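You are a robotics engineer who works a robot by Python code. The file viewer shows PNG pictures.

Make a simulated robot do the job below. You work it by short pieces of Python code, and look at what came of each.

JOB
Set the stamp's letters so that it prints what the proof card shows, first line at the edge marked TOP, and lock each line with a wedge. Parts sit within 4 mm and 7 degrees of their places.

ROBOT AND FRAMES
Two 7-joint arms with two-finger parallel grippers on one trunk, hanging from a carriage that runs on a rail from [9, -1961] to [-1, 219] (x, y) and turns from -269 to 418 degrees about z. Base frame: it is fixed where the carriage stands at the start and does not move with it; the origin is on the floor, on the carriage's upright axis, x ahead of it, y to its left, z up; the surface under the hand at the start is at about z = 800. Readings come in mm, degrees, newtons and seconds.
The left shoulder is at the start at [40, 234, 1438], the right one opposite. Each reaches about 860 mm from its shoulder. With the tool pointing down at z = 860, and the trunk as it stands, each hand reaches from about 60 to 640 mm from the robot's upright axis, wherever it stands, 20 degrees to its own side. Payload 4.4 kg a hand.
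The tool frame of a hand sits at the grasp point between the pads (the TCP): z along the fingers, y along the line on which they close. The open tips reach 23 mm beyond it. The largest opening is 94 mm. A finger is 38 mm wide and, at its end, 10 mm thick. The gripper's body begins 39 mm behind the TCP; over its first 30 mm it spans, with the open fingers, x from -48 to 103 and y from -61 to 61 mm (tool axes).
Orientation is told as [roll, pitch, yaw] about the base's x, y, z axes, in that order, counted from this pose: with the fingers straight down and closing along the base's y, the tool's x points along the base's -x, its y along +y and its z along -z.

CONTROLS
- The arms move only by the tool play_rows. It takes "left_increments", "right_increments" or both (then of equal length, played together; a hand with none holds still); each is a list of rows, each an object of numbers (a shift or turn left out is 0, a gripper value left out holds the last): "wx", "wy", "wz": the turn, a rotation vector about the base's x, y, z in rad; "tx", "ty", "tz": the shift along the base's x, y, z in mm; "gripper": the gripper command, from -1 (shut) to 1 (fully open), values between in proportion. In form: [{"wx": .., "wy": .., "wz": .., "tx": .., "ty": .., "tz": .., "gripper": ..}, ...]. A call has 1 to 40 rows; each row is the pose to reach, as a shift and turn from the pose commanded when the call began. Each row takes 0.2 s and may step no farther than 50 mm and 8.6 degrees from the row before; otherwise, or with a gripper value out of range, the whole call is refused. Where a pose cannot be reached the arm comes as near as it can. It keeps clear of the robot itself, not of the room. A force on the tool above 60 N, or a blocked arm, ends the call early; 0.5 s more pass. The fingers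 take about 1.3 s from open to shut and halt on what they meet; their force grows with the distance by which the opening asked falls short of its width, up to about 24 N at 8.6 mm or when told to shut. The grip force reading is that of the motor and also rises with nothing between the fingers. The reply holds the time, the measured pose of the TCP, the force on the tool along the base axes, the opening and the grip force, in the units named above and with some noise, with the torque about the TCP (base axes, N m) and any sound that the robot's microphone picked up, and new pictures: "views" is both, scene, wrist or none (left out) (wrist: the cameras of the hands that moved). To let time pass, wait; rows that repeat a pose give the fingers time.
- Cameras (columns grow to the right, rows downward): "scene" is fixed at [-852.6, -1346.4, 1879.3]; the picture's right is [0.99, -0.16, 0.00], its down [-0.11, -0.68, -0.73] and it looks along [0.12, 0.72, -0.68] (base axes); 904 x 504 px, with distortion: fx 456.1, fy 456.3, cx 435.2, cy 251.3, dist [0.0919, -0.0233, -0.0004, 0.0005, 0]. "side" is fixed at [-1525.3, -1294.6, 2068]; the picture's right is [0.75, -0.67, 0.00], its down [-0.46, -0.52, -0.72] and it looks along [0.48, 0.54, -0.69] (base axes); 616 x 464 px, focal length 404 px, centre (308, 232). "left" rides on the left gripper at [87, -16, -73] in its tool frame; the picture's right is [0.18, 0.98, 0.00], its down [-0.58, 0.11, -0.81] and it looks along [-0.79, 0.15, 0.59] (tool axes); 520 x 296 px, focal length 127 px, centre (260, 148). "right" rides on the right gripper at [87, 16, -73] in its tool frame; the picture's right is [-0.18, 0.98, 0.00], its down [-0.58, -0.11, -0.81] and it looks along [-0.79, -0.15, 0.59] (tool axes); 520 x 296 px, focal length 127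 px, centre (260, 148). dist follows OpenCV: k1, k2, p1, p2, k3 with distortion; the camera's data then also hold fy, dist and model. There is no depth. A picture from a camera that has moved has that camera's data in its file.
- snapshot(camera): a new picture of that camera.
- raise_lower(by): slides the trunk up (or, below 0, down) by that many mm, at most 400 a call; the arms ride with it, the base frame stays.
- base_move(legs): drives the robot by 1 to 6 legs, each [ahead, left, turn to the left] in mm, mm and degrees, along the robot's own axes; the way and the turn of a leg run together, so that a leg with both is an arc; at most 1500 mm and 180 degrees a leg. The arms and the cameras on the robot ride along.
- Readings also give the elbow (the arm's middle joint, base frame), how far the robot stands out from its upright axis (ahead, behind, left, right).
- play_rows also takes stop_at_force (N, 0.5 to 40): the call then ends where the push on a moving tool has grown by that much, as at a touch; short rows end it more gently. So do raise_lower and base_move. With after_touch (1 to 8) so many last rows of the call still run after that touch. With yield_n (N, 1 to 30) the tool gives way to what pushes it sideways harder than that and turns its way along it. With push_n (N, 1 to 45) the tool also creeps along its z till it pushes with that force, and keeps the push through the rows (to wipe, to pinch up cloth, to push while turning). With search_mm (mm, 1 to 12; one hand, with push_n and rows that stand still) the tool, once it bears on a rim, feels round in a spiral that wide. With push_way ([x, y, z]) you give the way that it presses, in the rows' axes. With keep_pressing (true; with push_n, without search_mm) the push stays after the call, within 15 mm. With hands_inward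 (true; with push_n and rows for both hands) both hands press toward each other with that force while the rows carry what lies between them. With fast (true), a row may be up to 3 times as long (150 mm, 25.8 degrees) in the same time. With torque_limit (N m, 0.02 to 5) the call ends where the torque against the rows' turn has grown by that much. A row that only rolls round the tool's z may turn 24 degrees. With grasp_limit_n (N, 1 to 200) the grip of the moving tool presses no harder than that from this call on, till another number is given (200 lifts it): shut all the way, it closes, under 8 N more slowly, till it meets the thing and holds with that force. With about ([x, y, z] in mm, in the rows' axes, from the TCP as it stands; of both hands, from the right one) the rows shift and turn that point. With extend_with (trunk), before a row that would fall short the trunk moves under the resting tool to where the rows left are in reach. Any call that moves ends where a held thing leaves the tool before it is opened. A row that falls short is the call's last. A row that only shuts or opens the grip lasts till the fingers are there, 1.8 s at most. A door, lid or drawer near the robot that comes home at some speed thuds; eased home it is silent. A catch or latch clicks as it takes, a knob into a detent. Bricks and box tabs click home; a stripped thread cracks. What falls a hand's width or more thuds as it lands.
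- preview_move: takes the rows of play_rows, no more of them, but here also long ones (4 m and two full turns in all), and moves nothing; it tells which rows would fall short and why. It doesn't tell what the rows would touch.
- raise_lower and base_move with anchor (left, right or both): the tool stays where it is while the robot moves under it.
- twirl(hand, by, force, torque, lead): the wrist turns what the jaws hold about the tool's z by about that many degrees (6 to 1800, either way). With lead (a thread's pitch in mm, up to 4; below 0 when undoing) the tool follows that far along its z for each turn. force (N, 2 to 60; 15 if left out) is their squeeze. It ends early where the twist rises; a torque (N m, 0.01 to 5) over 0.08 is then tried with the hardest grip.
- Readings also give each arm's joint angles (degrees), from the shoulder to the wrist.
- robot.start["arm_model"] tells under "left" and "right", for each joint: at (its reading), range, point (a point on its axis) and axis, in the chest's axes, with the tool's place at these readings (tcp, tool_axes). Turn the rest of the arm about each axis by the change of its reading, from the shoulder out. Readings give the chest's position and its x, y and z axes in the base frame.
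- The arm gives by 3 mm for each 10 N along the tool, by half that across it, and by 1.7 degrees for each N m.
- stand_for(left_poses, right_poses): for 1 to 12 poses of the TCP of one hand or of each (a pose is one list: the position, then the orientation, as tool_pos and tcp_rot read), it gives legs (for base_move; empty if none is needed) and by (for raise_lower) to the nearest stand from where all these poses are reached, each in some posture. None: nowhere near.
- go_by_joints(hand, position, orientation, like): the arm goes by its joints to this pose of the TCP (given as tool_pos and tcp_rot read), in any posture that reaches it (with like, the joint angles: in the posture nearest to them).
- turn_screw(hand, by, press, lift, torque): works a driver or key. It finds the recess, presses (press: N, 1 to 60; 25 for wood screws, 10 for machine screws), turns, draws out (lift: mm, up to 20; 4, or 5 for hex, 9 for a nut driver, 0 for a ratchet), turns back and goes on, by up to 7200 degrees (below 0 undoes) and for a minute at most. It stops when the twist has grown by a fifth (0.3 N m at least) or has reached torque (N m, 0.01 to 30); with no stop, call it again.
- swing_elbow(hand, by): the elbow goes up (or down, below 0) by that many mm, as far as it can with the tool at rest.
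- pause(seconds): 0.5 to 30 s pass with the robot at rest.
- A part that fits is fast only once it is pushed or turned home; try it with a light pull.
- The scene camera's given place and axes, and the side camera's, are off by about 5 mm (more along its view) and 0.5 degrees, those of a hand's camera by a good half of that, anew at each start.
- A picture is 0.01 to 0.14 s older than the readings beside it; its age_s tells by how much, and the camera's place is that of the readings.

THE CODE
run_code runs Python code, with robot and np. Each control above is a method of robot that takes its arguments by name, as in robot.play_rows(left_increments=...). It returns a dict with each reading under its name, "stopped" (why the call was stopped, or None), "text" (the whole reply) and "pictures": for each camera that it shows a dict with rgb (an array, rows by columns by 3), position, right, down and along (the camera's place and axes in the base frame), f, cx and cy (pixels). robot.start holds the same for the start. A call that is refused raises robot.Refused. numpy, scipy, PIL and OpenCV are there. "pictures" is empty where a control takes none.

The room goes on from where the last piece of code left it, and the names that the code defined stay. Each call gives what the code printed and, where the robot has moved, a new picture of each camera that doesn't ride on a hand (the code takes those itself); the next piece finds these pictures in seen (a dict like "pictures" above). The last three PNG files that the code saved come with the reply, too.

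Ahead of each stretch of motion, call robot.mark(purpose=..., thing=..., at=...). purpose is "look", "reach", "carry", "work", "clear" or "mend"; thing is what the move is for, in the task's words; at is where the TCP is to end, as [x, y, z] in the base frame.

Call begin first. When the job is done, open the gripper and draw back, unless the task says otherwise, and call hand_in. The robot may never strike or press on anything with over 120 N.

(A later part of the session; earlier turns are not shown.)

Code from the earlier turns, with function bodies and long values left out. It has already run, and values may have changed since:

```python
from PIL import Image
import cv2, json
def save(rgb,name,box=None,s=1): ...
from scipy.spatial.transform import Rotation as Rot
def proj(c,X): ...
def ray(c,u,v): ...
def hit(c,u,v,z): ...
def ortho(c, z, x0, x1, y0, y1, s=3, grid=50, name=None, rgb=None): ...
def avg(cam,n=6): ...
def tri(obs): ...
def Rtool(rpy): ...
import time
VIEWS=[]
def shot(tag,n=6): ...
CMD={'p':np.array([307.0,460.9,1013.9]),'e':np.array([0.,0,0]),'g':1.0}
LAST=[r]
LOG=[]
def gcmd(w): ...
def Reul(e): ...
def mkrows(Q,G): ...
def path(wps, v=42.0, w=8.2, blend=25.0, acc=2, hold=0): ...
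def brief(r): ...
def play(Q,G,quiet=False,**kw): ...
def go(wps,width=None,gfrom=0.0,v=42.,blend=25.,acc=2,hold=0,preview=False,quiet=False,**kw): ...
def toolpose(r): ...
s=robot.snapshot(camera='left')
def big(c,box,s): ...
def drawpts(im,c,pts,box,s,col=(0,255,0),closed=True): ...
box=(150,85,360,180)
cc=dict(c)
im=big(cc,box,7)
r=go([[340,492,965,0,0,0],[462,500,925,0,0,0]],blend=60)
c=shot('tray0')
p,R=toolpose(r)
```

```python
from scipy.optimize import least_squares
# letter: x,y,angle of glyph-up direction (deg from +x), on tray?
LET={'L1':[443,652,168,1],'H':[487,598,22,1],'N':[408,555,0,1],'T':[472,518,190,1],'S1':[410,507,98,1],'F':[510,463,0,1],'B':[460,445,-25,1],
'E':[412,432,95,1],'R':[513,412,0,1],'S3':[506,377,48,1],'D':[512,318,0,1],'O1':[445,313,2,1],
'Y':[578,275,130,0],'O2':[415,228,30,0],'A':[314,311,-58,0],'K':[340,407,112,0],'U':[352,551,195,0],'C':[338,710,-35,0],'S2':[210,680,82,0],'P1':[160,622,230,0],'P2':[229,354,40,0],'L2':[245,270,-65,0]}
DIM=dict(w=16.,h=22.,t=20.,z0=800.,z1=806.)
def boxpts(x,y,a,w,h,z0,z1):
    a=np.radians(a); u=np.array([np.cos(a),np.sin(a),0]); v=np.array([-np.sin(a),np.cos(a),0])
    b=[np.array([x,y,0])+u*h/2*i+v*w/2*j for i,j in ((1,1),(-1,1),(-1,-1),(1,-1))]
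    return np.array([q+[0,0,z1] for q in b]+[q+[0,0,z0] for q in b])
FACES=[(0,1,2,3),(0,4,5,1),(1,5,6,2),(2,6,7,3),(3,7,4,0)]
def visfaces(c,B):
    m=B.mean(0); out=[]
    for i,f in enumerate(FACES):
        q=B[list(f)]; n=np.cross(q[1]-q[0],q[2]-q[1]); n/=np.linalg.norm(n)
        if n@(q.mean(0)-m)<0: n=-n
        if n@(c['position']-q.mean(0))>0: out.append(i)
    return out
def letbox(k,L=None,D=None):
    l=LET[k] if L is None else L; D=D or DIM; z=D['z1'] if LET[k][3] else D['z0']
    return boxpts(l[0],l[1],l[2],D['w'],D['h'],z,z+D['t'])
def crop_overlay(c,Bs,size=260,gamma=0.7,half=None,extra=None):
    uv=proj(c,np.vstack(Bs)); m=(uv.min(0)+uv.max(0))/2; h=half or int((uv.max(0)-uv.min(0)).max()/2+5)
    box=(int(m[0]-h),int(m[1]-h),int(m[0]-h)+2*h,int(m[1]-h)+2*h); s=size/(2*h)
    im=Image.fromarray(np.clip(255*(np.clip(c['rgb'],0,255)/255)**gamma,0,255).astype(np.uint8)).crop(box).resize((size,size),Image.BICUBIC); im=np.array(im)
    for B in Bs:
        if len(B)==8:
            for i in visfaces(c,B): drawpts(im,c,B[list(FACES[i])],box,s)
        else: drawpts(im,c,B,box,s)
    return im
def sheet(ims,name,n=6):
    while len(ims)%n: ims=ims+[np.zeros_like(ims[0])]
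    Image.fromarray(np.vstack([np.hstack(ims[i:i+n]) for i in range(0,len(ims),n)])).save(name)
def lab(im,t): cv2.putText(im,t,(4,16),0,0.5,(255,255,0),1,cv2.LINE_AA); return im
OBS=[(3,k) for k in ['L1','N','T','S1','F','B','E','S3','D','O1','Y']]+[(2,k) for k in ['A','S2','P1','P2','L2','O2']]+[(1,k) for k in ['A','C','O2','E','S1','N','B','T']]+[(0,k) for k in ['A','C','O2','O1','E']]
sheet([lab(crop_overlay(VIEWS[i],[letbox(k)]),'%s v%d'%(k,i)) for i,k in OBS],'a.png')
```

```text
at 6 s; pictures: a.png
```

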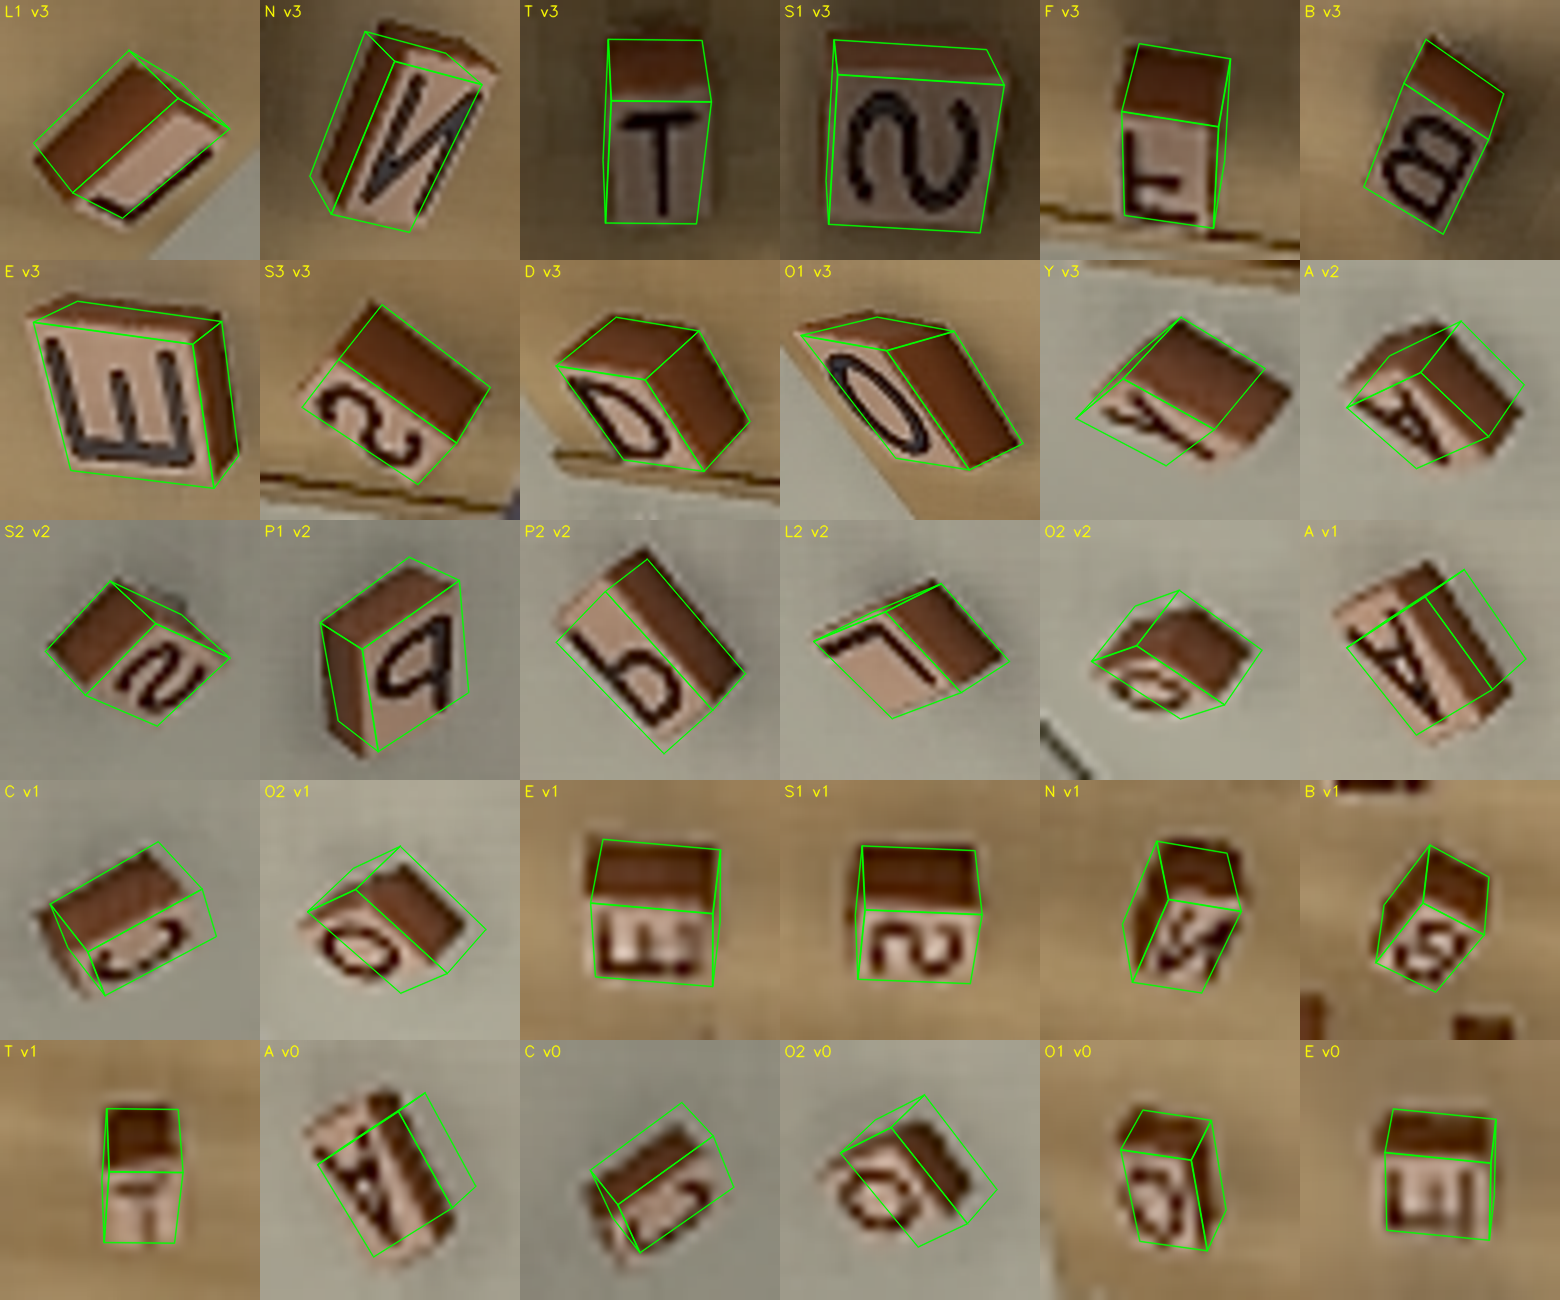

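```python
from scipy.spatial import ConvexHull
from scipy.special import erf
def cov(poly,PX,sig=0.42):
    # soft coverage of convex polygon
    e=np.roll(poly,-1,0)-poly; area=np.sum(poly[:,0]*np.roll(poly[:,1],-1)-poly[:,1]*np.roll(poly[:,0],-1))
    n=np.stack([-e[:,1],e[:,0]],1)*np.sign(area); n/=np.linalg.norm(n,axis=1,keepdims=True)+1e-9
    d=((PX[:,None,:]-poly[None])*n[None]).sum(-1)
    return np.prod(.5+.5*erf(d/(sig*2**.5)),1), d.min(1)
def hull(uv): return uv[ConvexHull(uv).vertices]
class Patch:
    def __init__(s,c,B,margin=2.5,glyph=True,excl=None,faces=None):
        s.c=c; uv=proj(c,B); H,W=c['rgb'].shape[:2]
        u0,v0=np.maximum(np.floor(uv.min(0)-5).astype(int),0); u1,v1=np.minimum(np.ceil(uv.max(0)+5).astype(int),[W,H])
        U,V=np.meshgrid(np.arange(u0,u1),np.arange(v0,v1)); PX=np.stack([U.ravel()+.5,V.ravel()+.5],1)
        I=c['rgb'][v0:v1,u0:u1].reshape(-1,3).astype(float)
        _,d=cov(hull(uv),PX); keep=d>-margin
        if glyph:
            _,dt=cov(uv[:4],PX); lum=I.sum(1); ins=dt>0.6
            if ins.sum()>4:
                ref=np.percentile(lum[ins],80)
                dark=(dt>0.3)&(lum<0.72*ref)&((I[:,0]-I[:,2])<0.8*np.percentile((I[:,0]-I[:,2])[ins],80))
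                keep&=~dark
        if excl is not None:
            for poly in excl: keep&=cov(poly,PX)[1]<-1.2
        s.PX=PX[keep]; s.I=I[keep]; s.faces=faces or visfaces(c,B); s.g=(s.PX-s.PX.mean(0))/20
    def res(s,c,B):
        uv=proj(c,B); sil,_=cov(hull(uv),s.PX); vf=visfaces(c,B)
        fs=[cov(uv[list(FACES[i])],s.PX)[0] if i in vf else np.zeros(len(sil)) for i in range(5)]
        tot=np.sum(fs,0)+1e-6; bg=1-sil
        A=np.stack([f/tot*sil for f in fs]+[bg,bg*s.g[:,0],bg*s.g[:,1]],1)
        side=np.sum(A[:,1:5],1,keepdims=True); A=np.hstack([A,side])
        reg=np.diag([1e-3,.3,.3,.3,.3,1e-3,.05,.05,1e-3])
        x=np.linalg.solve(A.T@A+reg,A.T@s.I); s.col=x
        return (A@x-s.I).ravel()
def fit1(c,k,D=None,iters=3,excl=None,L=None):
    L=np.array((LET[k] if L is None else L)[:3],float)
    for it in range(iters):
        pa=Patch(c,letbox(k,L,D),margin=3.5 if it==0 else 2.5,glyph=it>0,excl=excl)
        o=least_squares(lambda x:pa.res(c,letbox(k,x,D)),L,loss='soft_l1',f_scale=8,diff_step=None,x_scale=[1,1,3],max_nfev=25); L=o.x
    return L,np.sqrt(np.mean(o.fun**2))
LET['A'][2]=-45; LET['O2'][2]=42; LET['C'][2]=-42
FIT={}
for i,k in OBS:
    FIT[i,k]=fit1(VIEWS[i],k); print(i,k,FIT[i,k][0].round(1),round(FIT[i,k][1],1))
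sheet([lab(crop_overlay(VIEWS[i],[letbox(k,FIT[i,k][0])]),'%s v%d'%(k,i)) for i,k in OBS],'a.png')
```

```text
3 L1 [445.  654.1 171.5] 14.4
3 N [406.1 557.1   0.9] 9.9
3 T [470.3 518.2 194.8] 5.8
3 S1 [409.3 507.1  98.3] 6.4
3 F [510.2 461.9   1.6] 14.6
3 B [459.  445.5 -26. ] 9.7
3 E [411.2 432.1  96.5] 10.9
3 S3 [505.7 375.8  48.7] 13.8
3 D [511.2 318.    1.4] 15.2
3 O1 [444.3 311.8   1.6] 13.7
3 Y [579.1 278.5 104.9] 23.4
2 A [ 315.4  310.1 -102. ] 26.2
2 S2 [209.6 679.8  80.6] 15.5
2 P1 [161.2 621.3 223.5] 8.4
2 P2 [226.7 354.2  37.9] 13.5
2 L2 [244.5 269.9 -61.8] 13.1
2 O2 [416.6 226.8  44. ] 27.9
1 A [314.5 308.1  25.9] 13.9
1 C [340.1 707.6 -40.5] 11.4
1 O2 [415.8 225.4  39.9] 28.5
1 E [411.4 429.6  94.8] 16.0
1 S1 [409.  505.7  95.4] 17.9
1 N [ 4.058e+02  5.561e+02 -5.000e-01] 17.2
1 B [458.7 445.  -26.8] 19.9
1 T [470.  518.6 200.5] 13.9
0 A [312.2 313.9 -30.2] 28.7
0 C [342.6 710.5 -39.4] 12.6
0 O2 [416.8 224.1  39.9] 27.3
0 O1 [444.7 311.2   2.2] 18.8
0 E [411.9 431.7 101.1] 20.5
at 6 s; pictures: a.png
```

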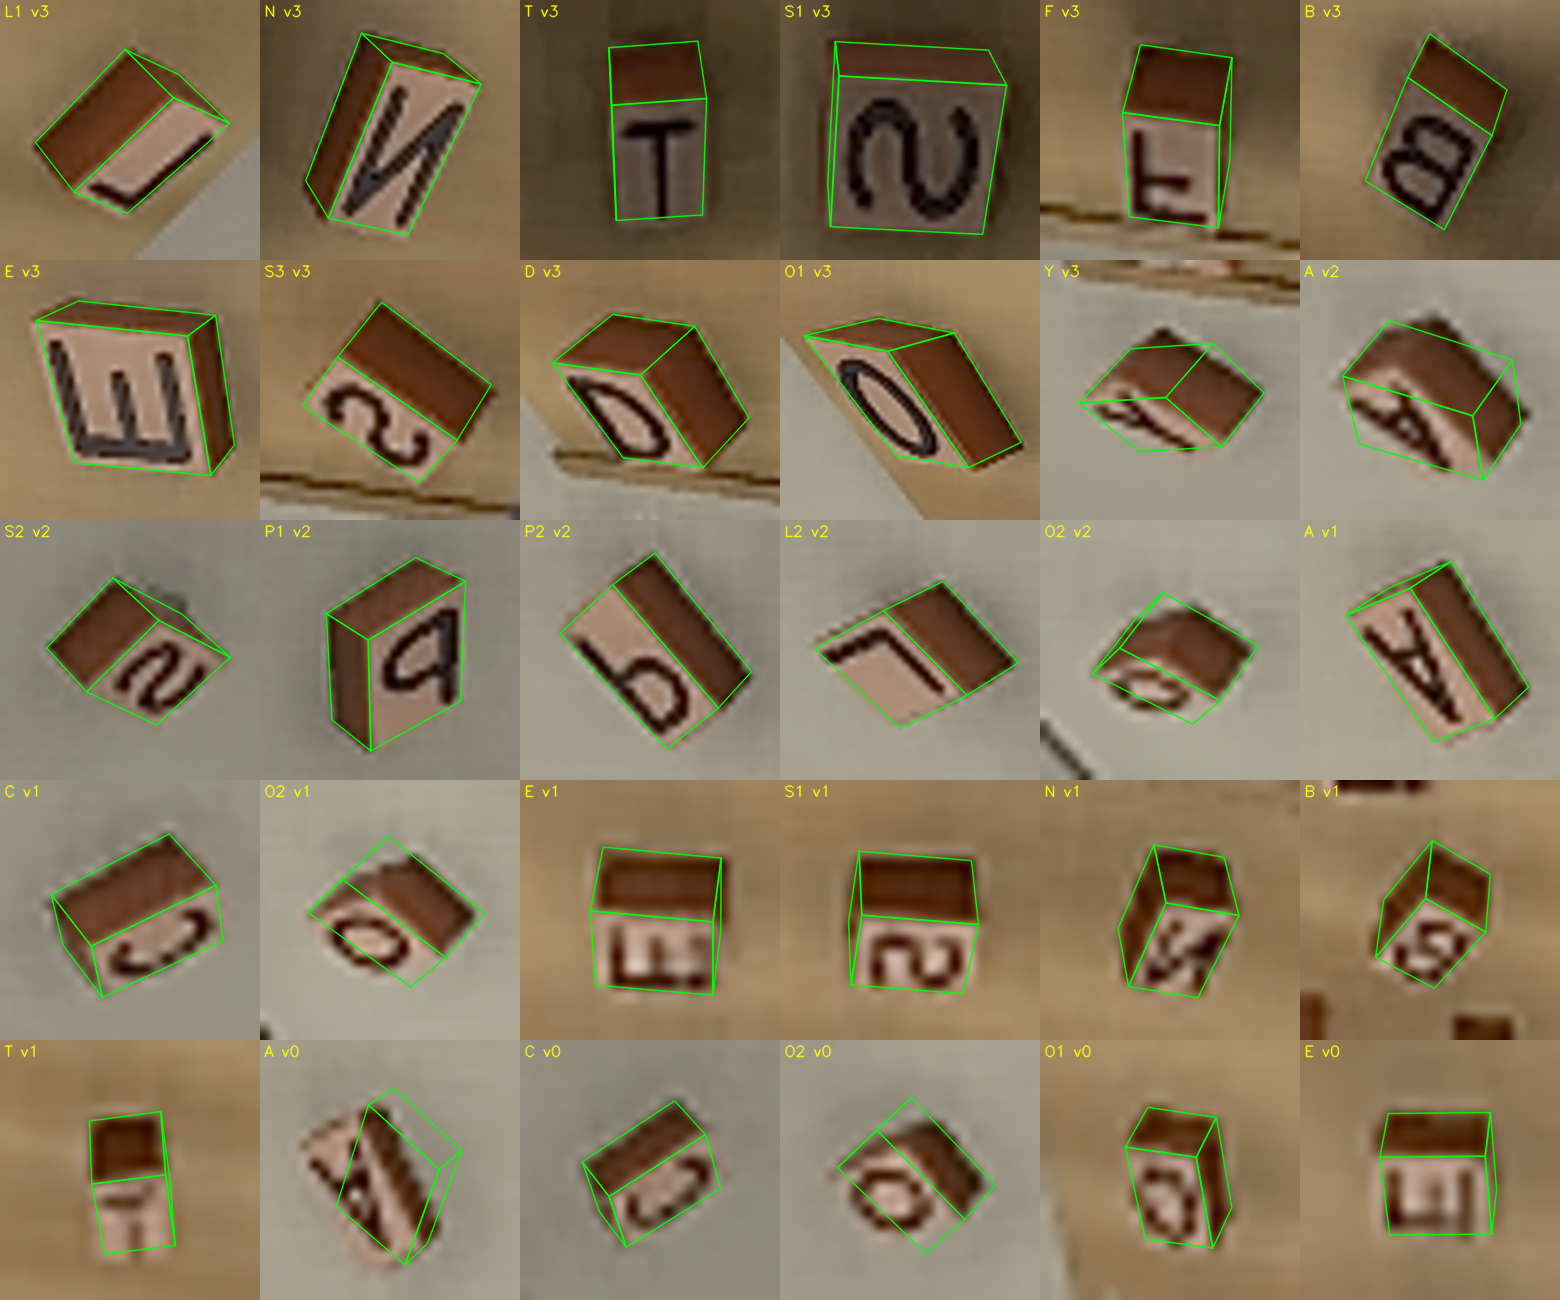

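```python
def fitmulti(c,k,angs,**kw):
    best=None
    for a in angs:
        L,e=fit1(c,k,L=[LET[k][0],LET[k][1],a],**kw)
        if best is None or e<best[1]: best=(L,e)
    return best
for (i,k) in sorted(FIT): LET[k][:3]=list(FIT[i,k][0])
LET['A'][:3]=[314.5,308,26]
LET['Y'][:2]=[579,278]
print(fitmulti(VIEWS[3],'Y',range(0,180,20)))
print(fitmulti(VIEWS[1],'O2',range(0,180,20)),fitmulti(VIEWS[2],'O2',range(0,180,20)))
LET['Y'][:3]=list(fitmulti(VIEWS[3],'Y',range(0,180,20))[0]); LET['O2'][:3]=list(fitmulti(VIEWS[1],'O2',range(0,180,20))[0])
CAMT0=np.array([88.2,-16.1,-73.6])
def camaxes(c): return np.stack([c['right'],c['down'],c['along']],1)
def adj(c,m,dv=None):
    # m: 6 mount corrections in camera axes (mm, deg); dv: per view correction in base axes
    A=camaxes(c); u,_,vt=np.linalg.svd(A); A=u@vt
    pos=c['position']+A@m[:3]; A=A@Rot.from_rotvec(np.radians(m[3:6])).as_matrix()
    if dv is not None: pos=pos+dv[:3]; A=Rot.from_rotvec(np.radians(dv[3:6])).as_matrix()@A
    d=dict(c); d['position']=pos; d['right'],d['down'],d['along']=A.T
    return d
MOUNT=np.zeros(6); DV={}
from scipy.sparse import lil_matrix
def bundle(OBS,extra=None,sv=(.35,.06),fixdim=(),verbose=True,iters=2):
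    global MOUNT
    keys=sorted({k for i,k in OBS}); vs=sorted({i for i,k in OBS}); dk=['w','h','t','z0','z1']
    for it in range(iters):
        pats=[Patch(adj(VIEWS[i],MOUNT,DV.get(i)),letbox(k)) for i,k in OBS]
        x0=np.r_[MOUNT,[DIM[d] for d in dk],np.concatenate([DV.get(i,np.zeros(6)) for i in vs]),np.concatenate([LET[k][:3] for k in keys])]
        iv={i:11+6*j for j,i in enumerate(vs)}; ik={k:11+6*len(vs)+3*j for j,k in enumerate(keys)}
        def f(x):
            D=dict(zip(dk,x[6:11])); cams={i:adj(VIEWS[i],x[:6],x[iv[i]:iv[i]+6]) for i in vs}; out=[]
            for (i,k),pa in zip(OBS,pats):
                r=pa.res(cams[i],letbox(k,x[ik[k]:ik[k]+3],D))/12.
                out.append(np.sign(r)*np.sqrt(2*(np.sqrt(1+r*r)-1))/3.)
            out.append(x[:6]/np.array([1.5]*3+[.2]*3))
            out.append(x[11:11+6*len(vs)]/np.tile([sv[0]]*3+[sv[1]]*3,len(vs)))
            out.append(np.array([(D[d]-DIM[d])*(100 if d in fixdim else 1e-3) for d in dk]))
            return np.concatenate(out)
        n=len(f(x0)); sp=lil_matrix((n,len(x0)),dtype=int); a=0
        for (i,k),pa in zip(OBS,pats):
            b=a+pa.I.size; sp[a:b,:11]=1; sp[a:b,iv[i]:iv[i]+6]=1; sp[a:b,ik[k]:ik[k]+3]=1; a=b
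        for j in range(6): sp[a+j,j]=1
        a+=6
        for j in range(6*len(vs)): sp[a+j,11+j]=1
        a+=6*len(vs)
        for j in range(5): sp[a+j,6+j]=1
        from scipy.optimize._numdiff import approx_derivative,group_columns
        gr=group_columns(sp); x=x0.copy()
        for gn in range(8):
            r0=f(x); J=approx_derivative(f,x,abs_step=0.02,sparsity=(sp,gr),f0=r0).toarray()
            H=J.T@J; dx=-np.linalg.solve(H+1e-4*np.eye(len(x)),J.T@r0); x=x+dx
            if np.abs(dx).max()<0.02: break
        sd=np.sqrt(np.diag(np.linalg.inv(H)))
        MOUNT=x[:6].copy(); DIM.update(zip(dk,x[6:11]))
        for i in vs: DV[i]=x[iv[i]:iv[i]+6].copy()
        for k in keys: LET[k][:3]=list(x[ik[k]:ik[k]+3])
    if verbose:
        print('mount',MOUNT.round(2),'sd',sd[:6].round(2)); print({d:(round(DIM[d],2),round(s,2)) for d,s in zip(dk,sd[6:11])})
        for i in vs: print(i,DV[i].round(2))
        print({k:np.round(LET[k][:3],1).tolist() for k in keys})
t=time.time(); bundle(OBS); print(time.time()-t)
sheet([lab(crop_overlay(adj(VIEWS[i],MOUNT,DV[i]),[letbox(k)]),'%s v%d'%(k,i)) for i,k in OBS],'a.png')
```

```text
(array([578.20427274, 279.40552274, 214.558452  ]), np.float64(15.970178780535548))
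(array([417.33103667, 223.72290552, 115.90018724]), np.float64(17.070456038237356)) (array([417.30244538, 225.90055815, 115.95599546]), np.float64(19.62201569194038))
mount [-0.03  0.04  0.01 -0.1  -0.05  0.12] sd [1.5  1.5  1.5  0.09 0.1  0.12]
{'w': (np.float64(16.23), np.float64(0.09)), 'h': (np.float64(23.38), np.float64(0.09)), 't': (np.float64(19.56), np.float64(0.11)), 'z0': (np.float64(797.2), np.float64(1.75)), 'z1': (np.float64(807.09), np.float64(1.66))}
0 [ 0.04  0.11 -0.46 -0.    0.03  0.1 ]
1 [ 0.17  0.22  0.42  0.09 -0.02 -0.03]
2 [-0.5  -0.28 -0.19 -0.04  0.05 -0.08]
3 [ 0.28 -0.04  0.23 -0.03 -0.07 -0.  ]
{'A': [316.5, 307.5, 26.4], 'B': [460.2, 445.2, -26.3], 'C': [343.7, 713.2, -37.7], 'D': [512.1, 318.0, 0.8], 'E': [412.0, 431.6, 96.6], 'F': [511.6, 461.7, 1.3], 'L1': [446.7, 654.1, 169.4], 'L2': [245.1, 266.5, -62.1], 'N': [407.6, 557.0, 0.7], 'O1': [445.2, 312.2, 2.0], 'O2': [420.0, 221.4, 116.6], 'P1': [162.1, 623.5, 223.8], 'P2': [227.4, 352.6, 37.6], 'S1': [410.2, 506.5, 97.4], 'S2': [211.1, 682.7, 80.0], 'S3': [506.4, 375.8, 47.3], 'T': [471.9, 518.5, 196.5], 'Y': [582.9, 275.1, 217.3]}
54.429754972457886
at 6 s; pictures: a.png
```

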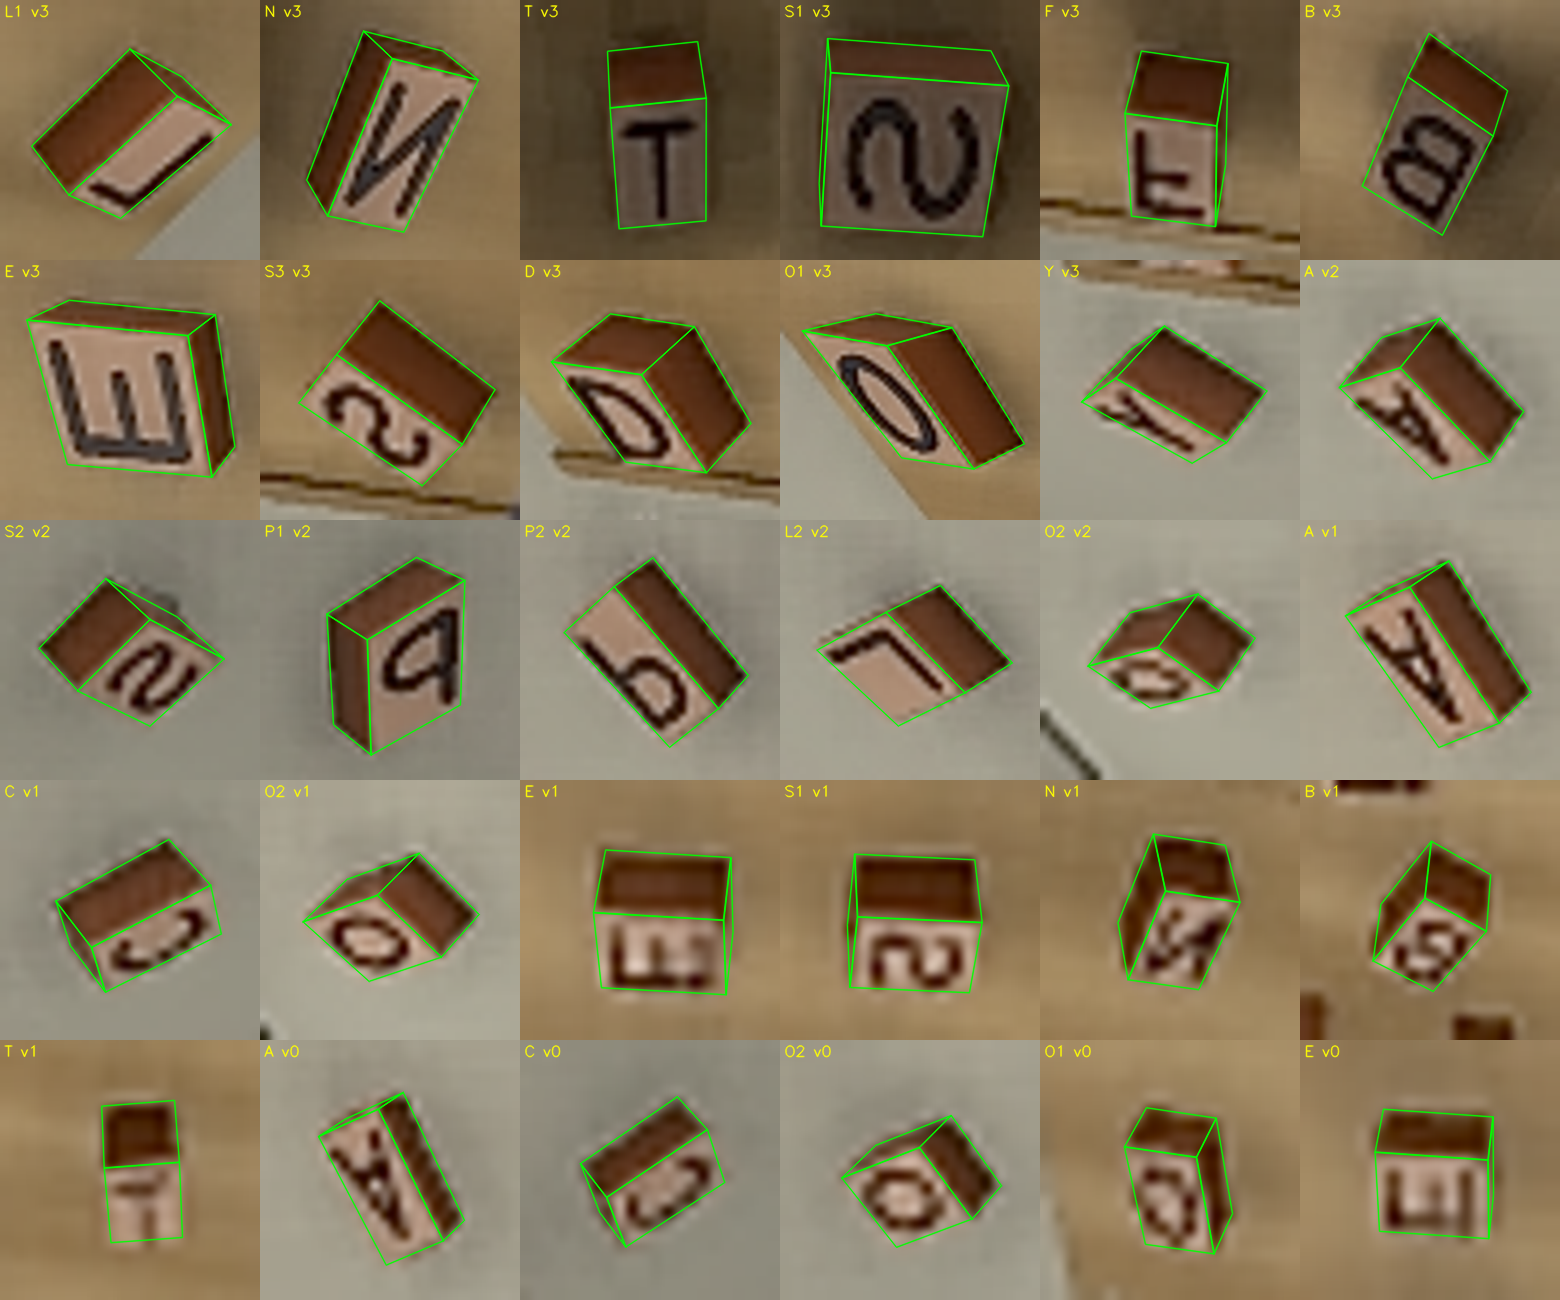

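```python
import matplotlib; matplotlib.use('Agg'); import matplotlib.pyplot as plt
from scipy.ndimage import map_coordinates
def cam(i): return adj(VIEWS[i],MOUNT,DV.get(i))
def samp(c,X):
    uv=proj(c,X); return np.stack([map_coordinates(c['rgb'][...,k],[uv[...,1]-.5,uv[...,0]-.5],order=1,cval=np.nan) for k in range(3)],-1)
fig,ax=plt.subplots(3,1,figsize=(16,12))
Z=870
xs=np.arange(155,315,.1)
for i in (0,1,2):
    X,Y=np.meshgrid(xs,np.r_[np.arange(434,460,.5),np.arange(508,520,.5)]); I=np.nanmean(samp(cam(i),np.stack([X,Y,X*0+Z],-1)),0)
    ax[0].plot(xs,I[:,2],label=str(i))
    X,Y=np.meshgrid(xs,np.arange(528,536,.25)); I=np.nanmean(samp(cam(i),np.stack([X,Y,X*0+Z],-1)),0)
    ax[1].plot(xs,I[:,1]-I[:,2],label=str(i))
    ys=np.arange(405,565,.1); X,Y=np.meshgrid(np.r_[np.arange(266,278,.3)],ys); I=np.nanmean(samp(cam(i),np.stack([X,Y,X*0+Z],-1)),1)
    ax[2].plot(ys,I[:,1],label=str(i))
for a in ax: a.legend(); a.minorticks_on(); a.grid(which='both',alpha=.4)
plt.tight_layout(); plt.savefig('a.png'); plt.close()
ims=[]
for i in (1,2):
    c=dict(cam(i)); c['rgb']=255*(np.clip(c['rgb'],0,255)/255)**.6
    ims.append(ortho(c,Z,150,320,400,570,4.6,grid=20))
Image.fromarray(np.hstack(ims)).save('b.png')
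for i in (0,1,2): print(cam(i)['position'])
```

```text
Traceback (most recent call last):
  File "code12", line 2, in <module>
    import matplotlib; matplotlib.use('Agg'); import matplotlib.pyplot as plt
    ^^^^^^^^^^^^^^^^^
ModuleNotFoundError: No module named 'matplotlib'
at 6 s; pictures: none, as the robot has not moved
```

```python
from scipy.ndimage import map_coordinates
def cam(i): return adj(VIEWS[i],MOUNT,DV.get(i))
def samp(c,X):
    uv=proj(c,X); return np.stack([map_coordinates(c['rgb'][...,k],[uv[...,1]-.5,uv[...,0]-.5],order=1,cval=np.nan) for k in range(3)],-1)
def plot(xs,curves,W=1600,H=300,step=10,ymax=None):
    im=np.full((H,W,3),255,np.uint8); ymax=ymax or np.nanmax(curves)*1.05; ymin=min(0,np.nanmin(curves))
    fx=lambda x:(x-xs[0])/(xs[-1]-xs[0])*W
    for x in np.arange(np.ceil(xs[0]/step)*step,xs[-1],step/5):
        big_=abs(x/step-round(x/step))<1e-6
        cv2.line(im,(int(fx(x)),0),(int(fx(x)),H),(170,170,170) if big_ else (230,230,230),1)
        if big_: cv2.putText(im,'%g'%x,(int(fx(x))+2,12),0,.4,(0,0,0),1)
    for cu,col in zip(curves,[(255,0,0),(0,160,0),(0,0,255),(200,0,200),(0,170,170),(0,0,0)]*3):
        ok=np.isfinite(cu); pts=np.stack([fx(xs[ok]),H-(cu[ok]-ymin)/(ymax-ymin)*H],1)
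        cv2.polylines(im,[np.round(pts*16).astype(np.int32)],False,col,1,cv2.LINE_AA,4)
    return im
import warnings; warnings.filterwarnings('ignore')
Z=870; xs=np.arange(155,315,.1); ys=np.arange(405,565,.1); A=[];Bc=[];Cc=[]
for i in (0,1,2):
    X,Y=np.meshgrid(xs,np.r_[np.arange(434,460,.5),np.arange(508,520,.5)]); I=np.nanmean(samp(cam(i),np.stack([X,Y,X*0+Z],-1)),0); A.append(I[:,2])
    X,Y=np.meshgrid(xs,np.arange(528,536,.25)); I=np.nanmean(samp(cam(i),np.stack([X,Y,X*0+Z],-1)),0); Bc.append(I[:,1]-I[:,2])
    X,Y=np.meshgrid(np.r_[np.arange(266,278,.3)],ys); I=np.nanmean(samp(cam(i),np.stack([X,Y,X*0+Z],-1)),1); Cc.append(I[:,1])
Image.fromarray(np.vstack([plot(xs,A),plot(xs,Bc),plot(ys,Cc)])).save('a.png')
ims=[]
for i in (1,2):
    c=dict(cam(i)); c['rgb']=255*(np.clip(c['rgb'],0,255)/255)**.6
    ims.append(ortho(c,Z,150,320,400,570,4.6,grid=20))
Image.fromarray(np.hstack(ims)).save('b.png')
for i in (0,1,2): print(cam(i)['position'])
```

```text
[ 218.27213901  444.38692306 1226.86226566]
[ 218.40857898  444.70176395 1087.24344353]
[ 134.13653971  467.89866787 1047.43944374]
at 6 s; pictures: a.png, b.png
```

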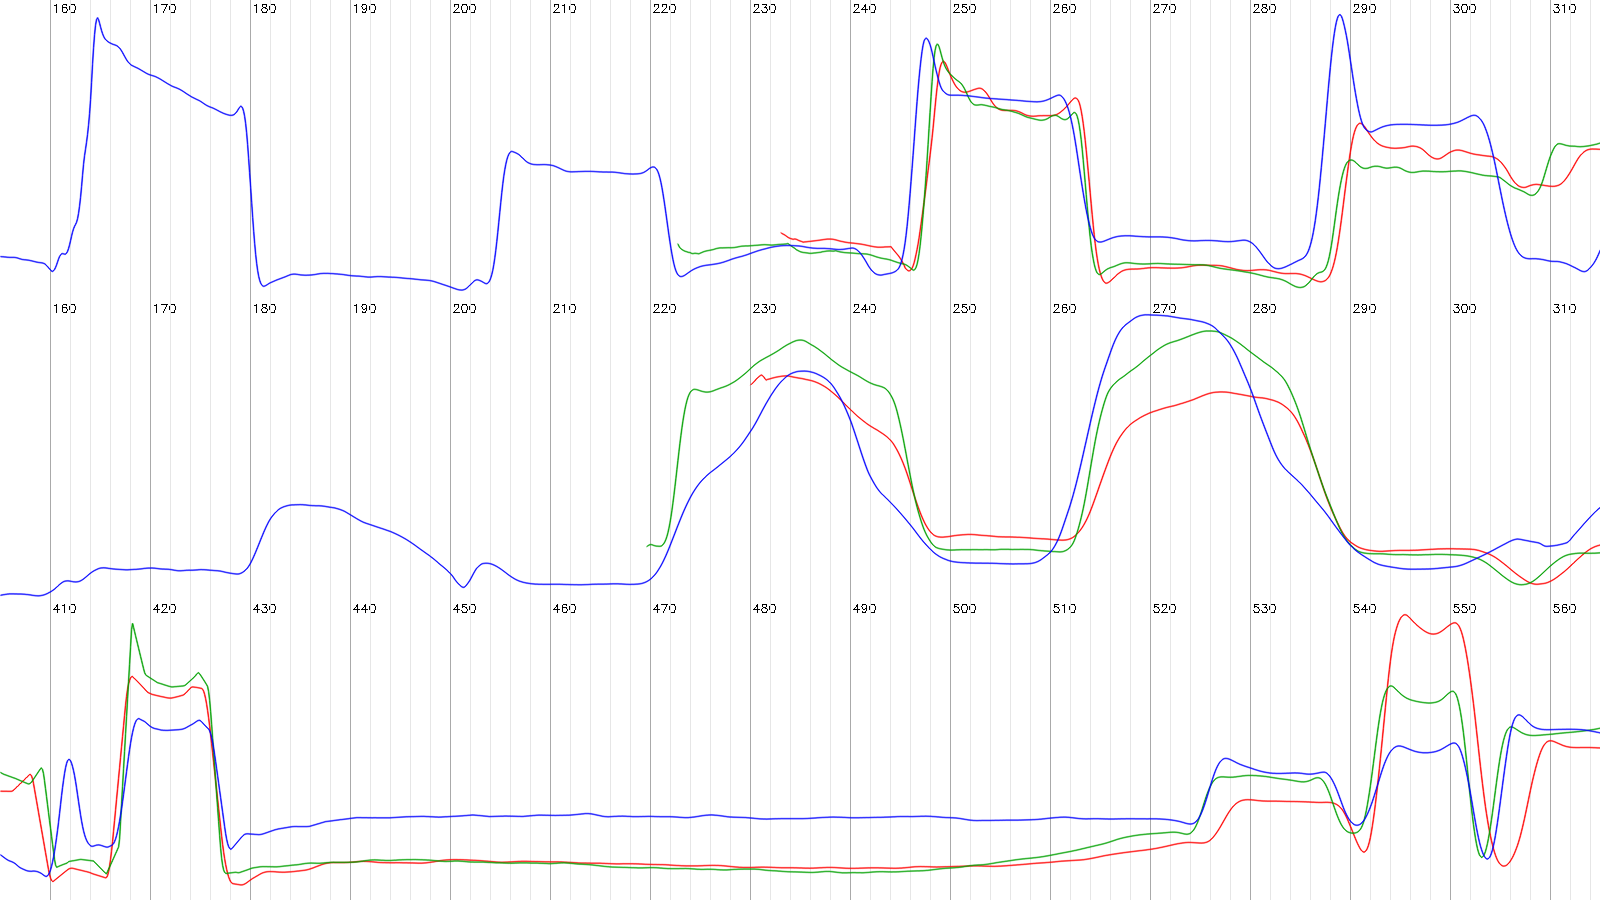

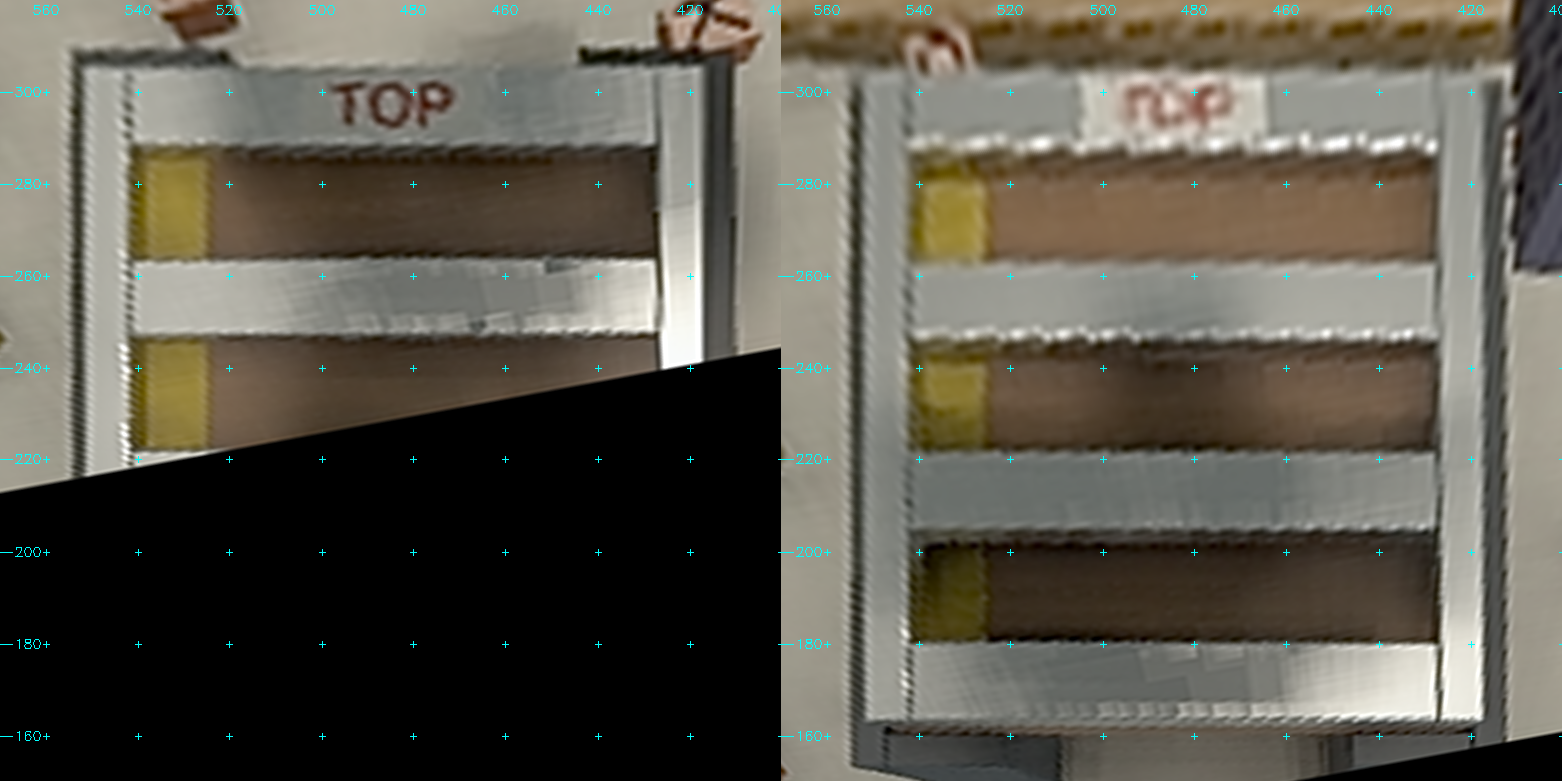

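```python
LET['U'][:3]=[355,552,195]; LET['K'][:3]=[343,406,112]
for k,i in (('U',1),('U',0),('K',0),('H',1),('H',0)):
    print(k,i,fit1(cam(i),k))
LET['U'][:3]=list(fit1(cam(0),'U')[0]); LET['K'][:3]=list(fit1(cam(0),'K')[0]); LET['H'][:3]=list(fit1(cam(1),'H')[0])
def glyph(c,k,L=None,ztop=None,size=200,half=16):
    l=LET[k] if L is None else L; z=ztop or (DIM['z1'] if LET[k][3] else DIM['z0'])+DIM['t']; a=np.radians(l[2])
    u=np.array([np.cos(a),np.sin(a),0]); v=np.array([-np.sin(a),np.cos(a),0])
    t=np.linspace(-half,half,size); A,B=np.meshgrid(t,-t)
    W=np.array([l[0],l[1],z])+B[...,None]*u+A[...,None]*v   # as printed: reading direction = +v
    uv=proj(c,W).astype(np.float32)
    im=cv2.remap(c['rgb'].astype(np.float32),uv[...,0]-.5,uv[...,1]-.5,cv2.INTER_CUBIC)
    im=np.clip(im/np.percentile(im,99)*235,0,255).astype(np.uint8).copy()
    q=size/2/half; cv2.rectangle(im,(int(size/2-8.1*q),int(size/2-11.6*q)),(int(size/2+8.1*q),int(size/2+11.6*q)),(0,255,0),1)
    return im
BV={'S1':3,'C':1,'H':3,'O1':3,'O2':1,'L1':3,'S2':2,'U':1,'P1':2,'P2':2,'L2':2,'Y':3,'B':3,'A':1,'S3':3,'K':1,'E':3,'T':3}
sheet([lab(glyph(cam(i),k,size=250),'%s %.0f'%(k,LET[k][2])) for k,i in BV.items()],'a.png')
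WED={'W1':[322,622,90],'W2':[275,660,-55],'W3':[256,615,55]}
ims=[]
for i in (0,1,2):
    for k,w in WED.items():
        ims.append(lab(crop_overlay(cam(i),[boxpts(*w,13,23,797.2,817)],size=400),'%s v%d'%(k,i)))
sheet(ims,'b.png',3)
# gripper rail corners in tool frame
c=VIEWS[3]; p,R=toolpose(LAST[0])
for uv in [(540/3,470/3),(1020/3,507/3),(497/3,572/3),(1050/3,602/3),(490/3,424/3),(1035/3,482/3)]:
    d=R.T@ray(c,*uv); o=R.T@(c['position']-p); print(uv,(o+d*(-39-o[2])/d[2]).round(1))
```

```text
U 1 (array([354.57148396, 553.83056195, 199.74940634]), np.float64(25.22206066180487))
U 0 (array([354.5274837 , 554.94811331, 199.6166161 ]), np.float64(18.53895829994779))
K 0 (array([339.25725768, 407.82864155, 113.90350108]), np.float64(24.41813447061788))
H 1 (array([486.40208212, 598.03307775,  23.15102882]), np.float64(18.68236193606336))
H 0 (array([486.64242684, 597.94356183,  21.56593613]), np.float64(13.952009454012448))
(180.0, 156.66666666666666) [ 27.7 -45.3 -39. ]
(340.0, 169.0) [ 30.6  42.7 -39. ]
(165.66666666666666, 190.66666666666666) [-31.7 -73.8 -39. ]
(350.0, 200.66666666666666) [-31.7 102.3 -39. ]
(163.33333333333334, 141.33333333333334) [ 39.5 -48.5 -39. ]
(345.0, 160.66666666666666) [ 39.6  38.7 -39. ]
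at 6 s; pictures: a.png, b.png
```

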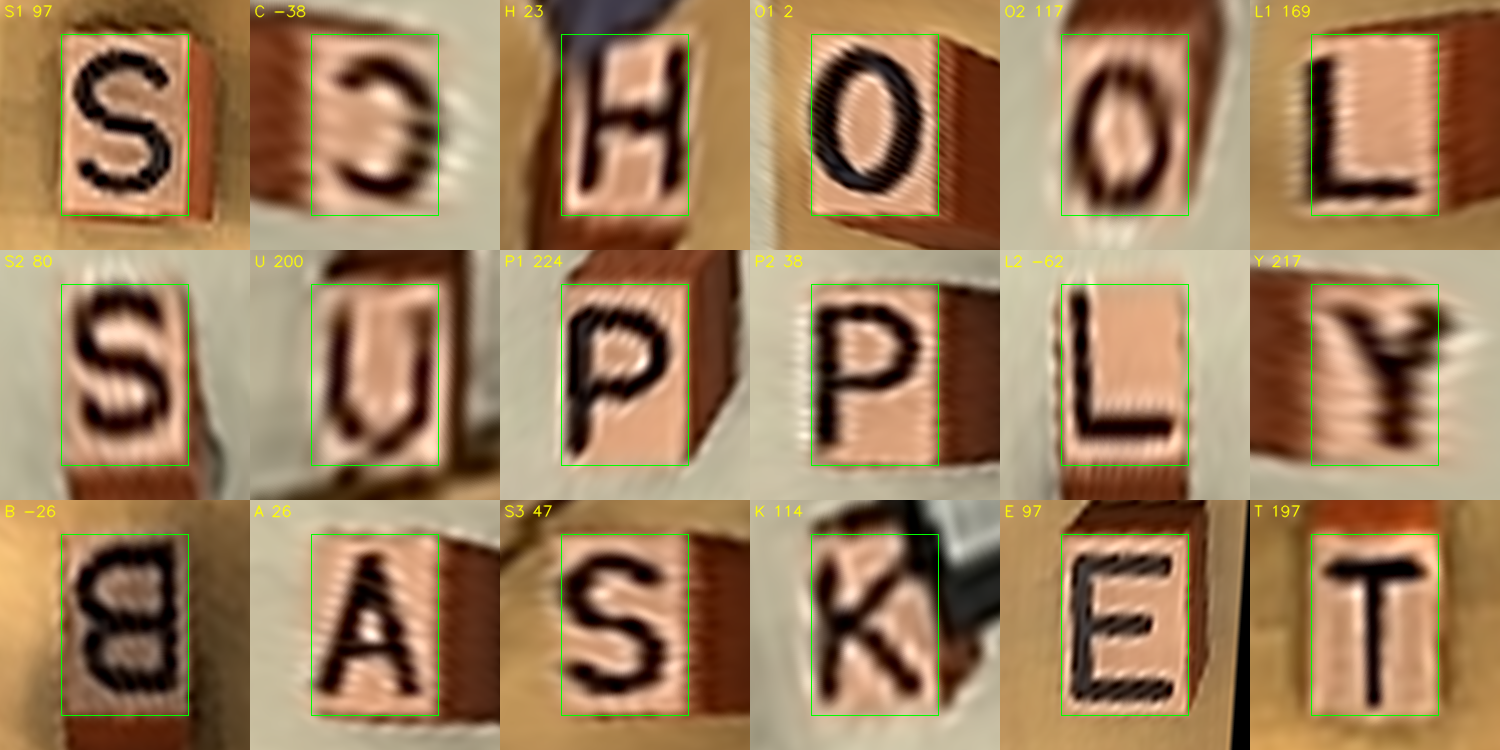

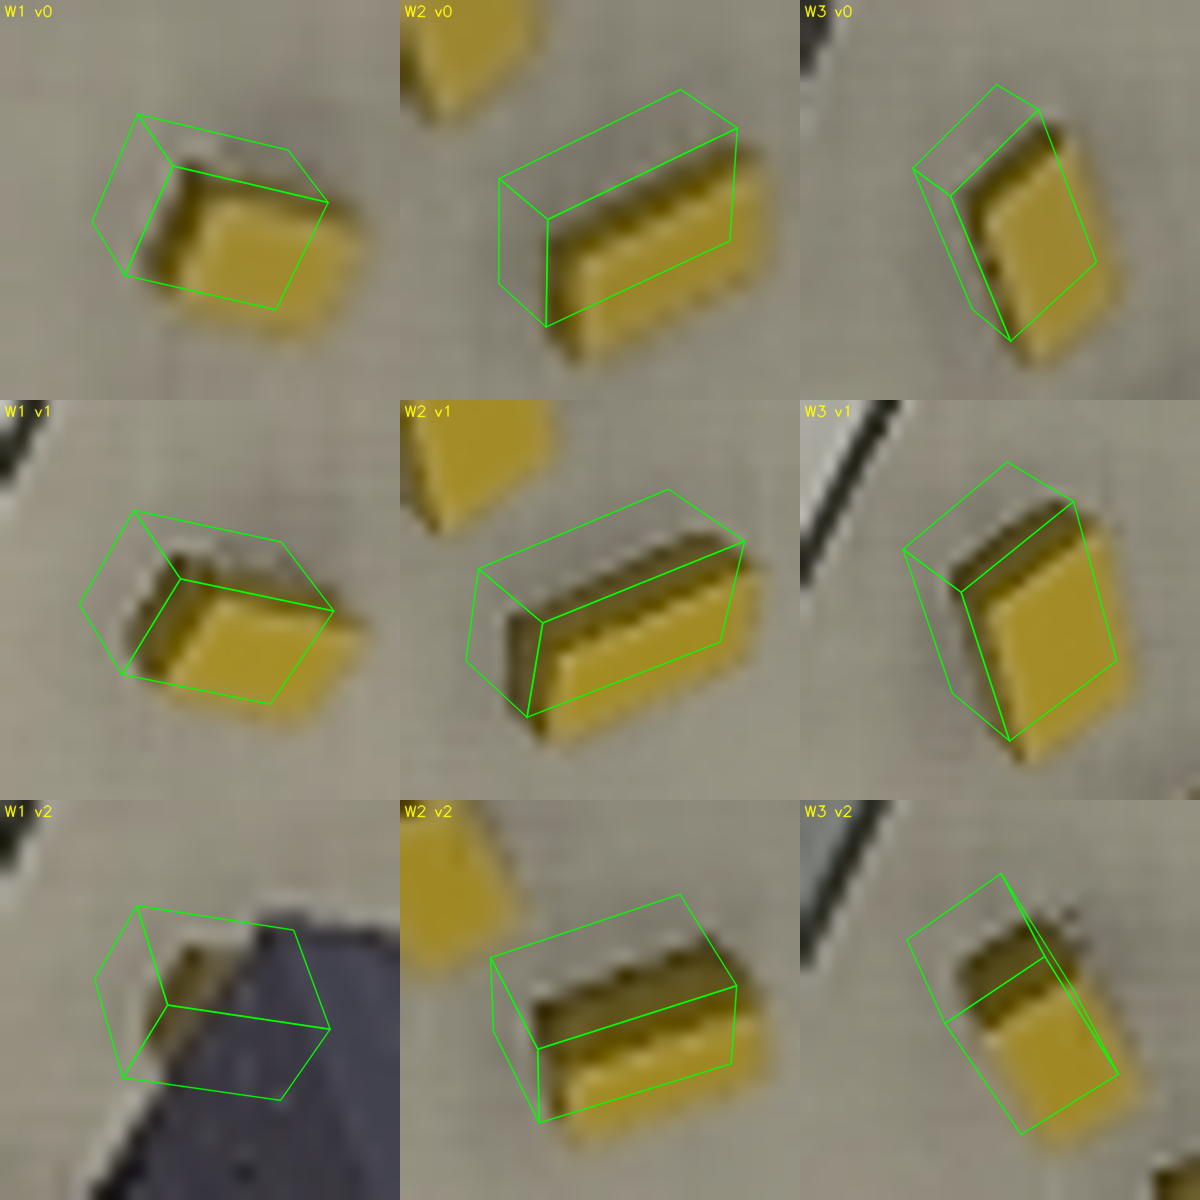

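```python
LET['C'][2]+=180; LET['B'][2]+=180
OFF=12.5; DEPTH=9.0
def ztop(k): return (DIM['z1'] if LET[k][3] else DIM['z0'])+DIM['t']
def grasp_pose(k,psi,side,depth=DEPTH,off=None):
    # side=+1: letter at tool +x (placed at yaw +90); side=-1: at tool -x (placed at yaw -90)
    off=OFF if off is None else off
    l=LET[k]; d=np.array([np.cos(np.radians(psi)),np.sin(np.radians(psi))])
    xy=np.array(l[:2])+side*off*d
    return np.array([xy[0],xy[1],ztop(k)-depth+23,0,0,psi])
def err(): return np.array(LAST[0]['left_tool_pos'])-CMD['p']
def up(q,dz): q=np.array(q,float); q[2]+=dz; return q
def comp(q,e=None): q=np.array(q,float); q[:3]-=err() if e is None else e; return q
def hold_rows(width,n=1,**kw):
    Q=np.array([np.r_[CMD['p'],CMD['e']]]*n); return play(Q,np.full(n,gcmd(width)),**kw)
g=grasp_pose('S1',LET['S1'][2]-90,+1); print(g,err())
robot.mark(purpose='reach',thing='letter S for line 1',at=g[:3].tolist())
gc=comp(g)
r=go([up(gc,32),gc],width=38,v=12,blend=15)
c=shot('S1 at grasp')
save(255*(np.clip(c['rgb'],0,255)/255)**.7,'a.png',(170,50,350,170),7)
```

```text
[422.56398107 508.16313219 840.65089023   0.           0.
   7.42913105] [-0.5 -0.4 -0.8]
t 8.4 pos [422.5, 507.4, 840.5] rot [0.0, 0.1, 7.2] F [0.0, -0.3, 0.4] T [0.0, -0.01, -0.03] w 38.0 gf 0.1
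at 8 s; pictures: scene, side, a.png
```

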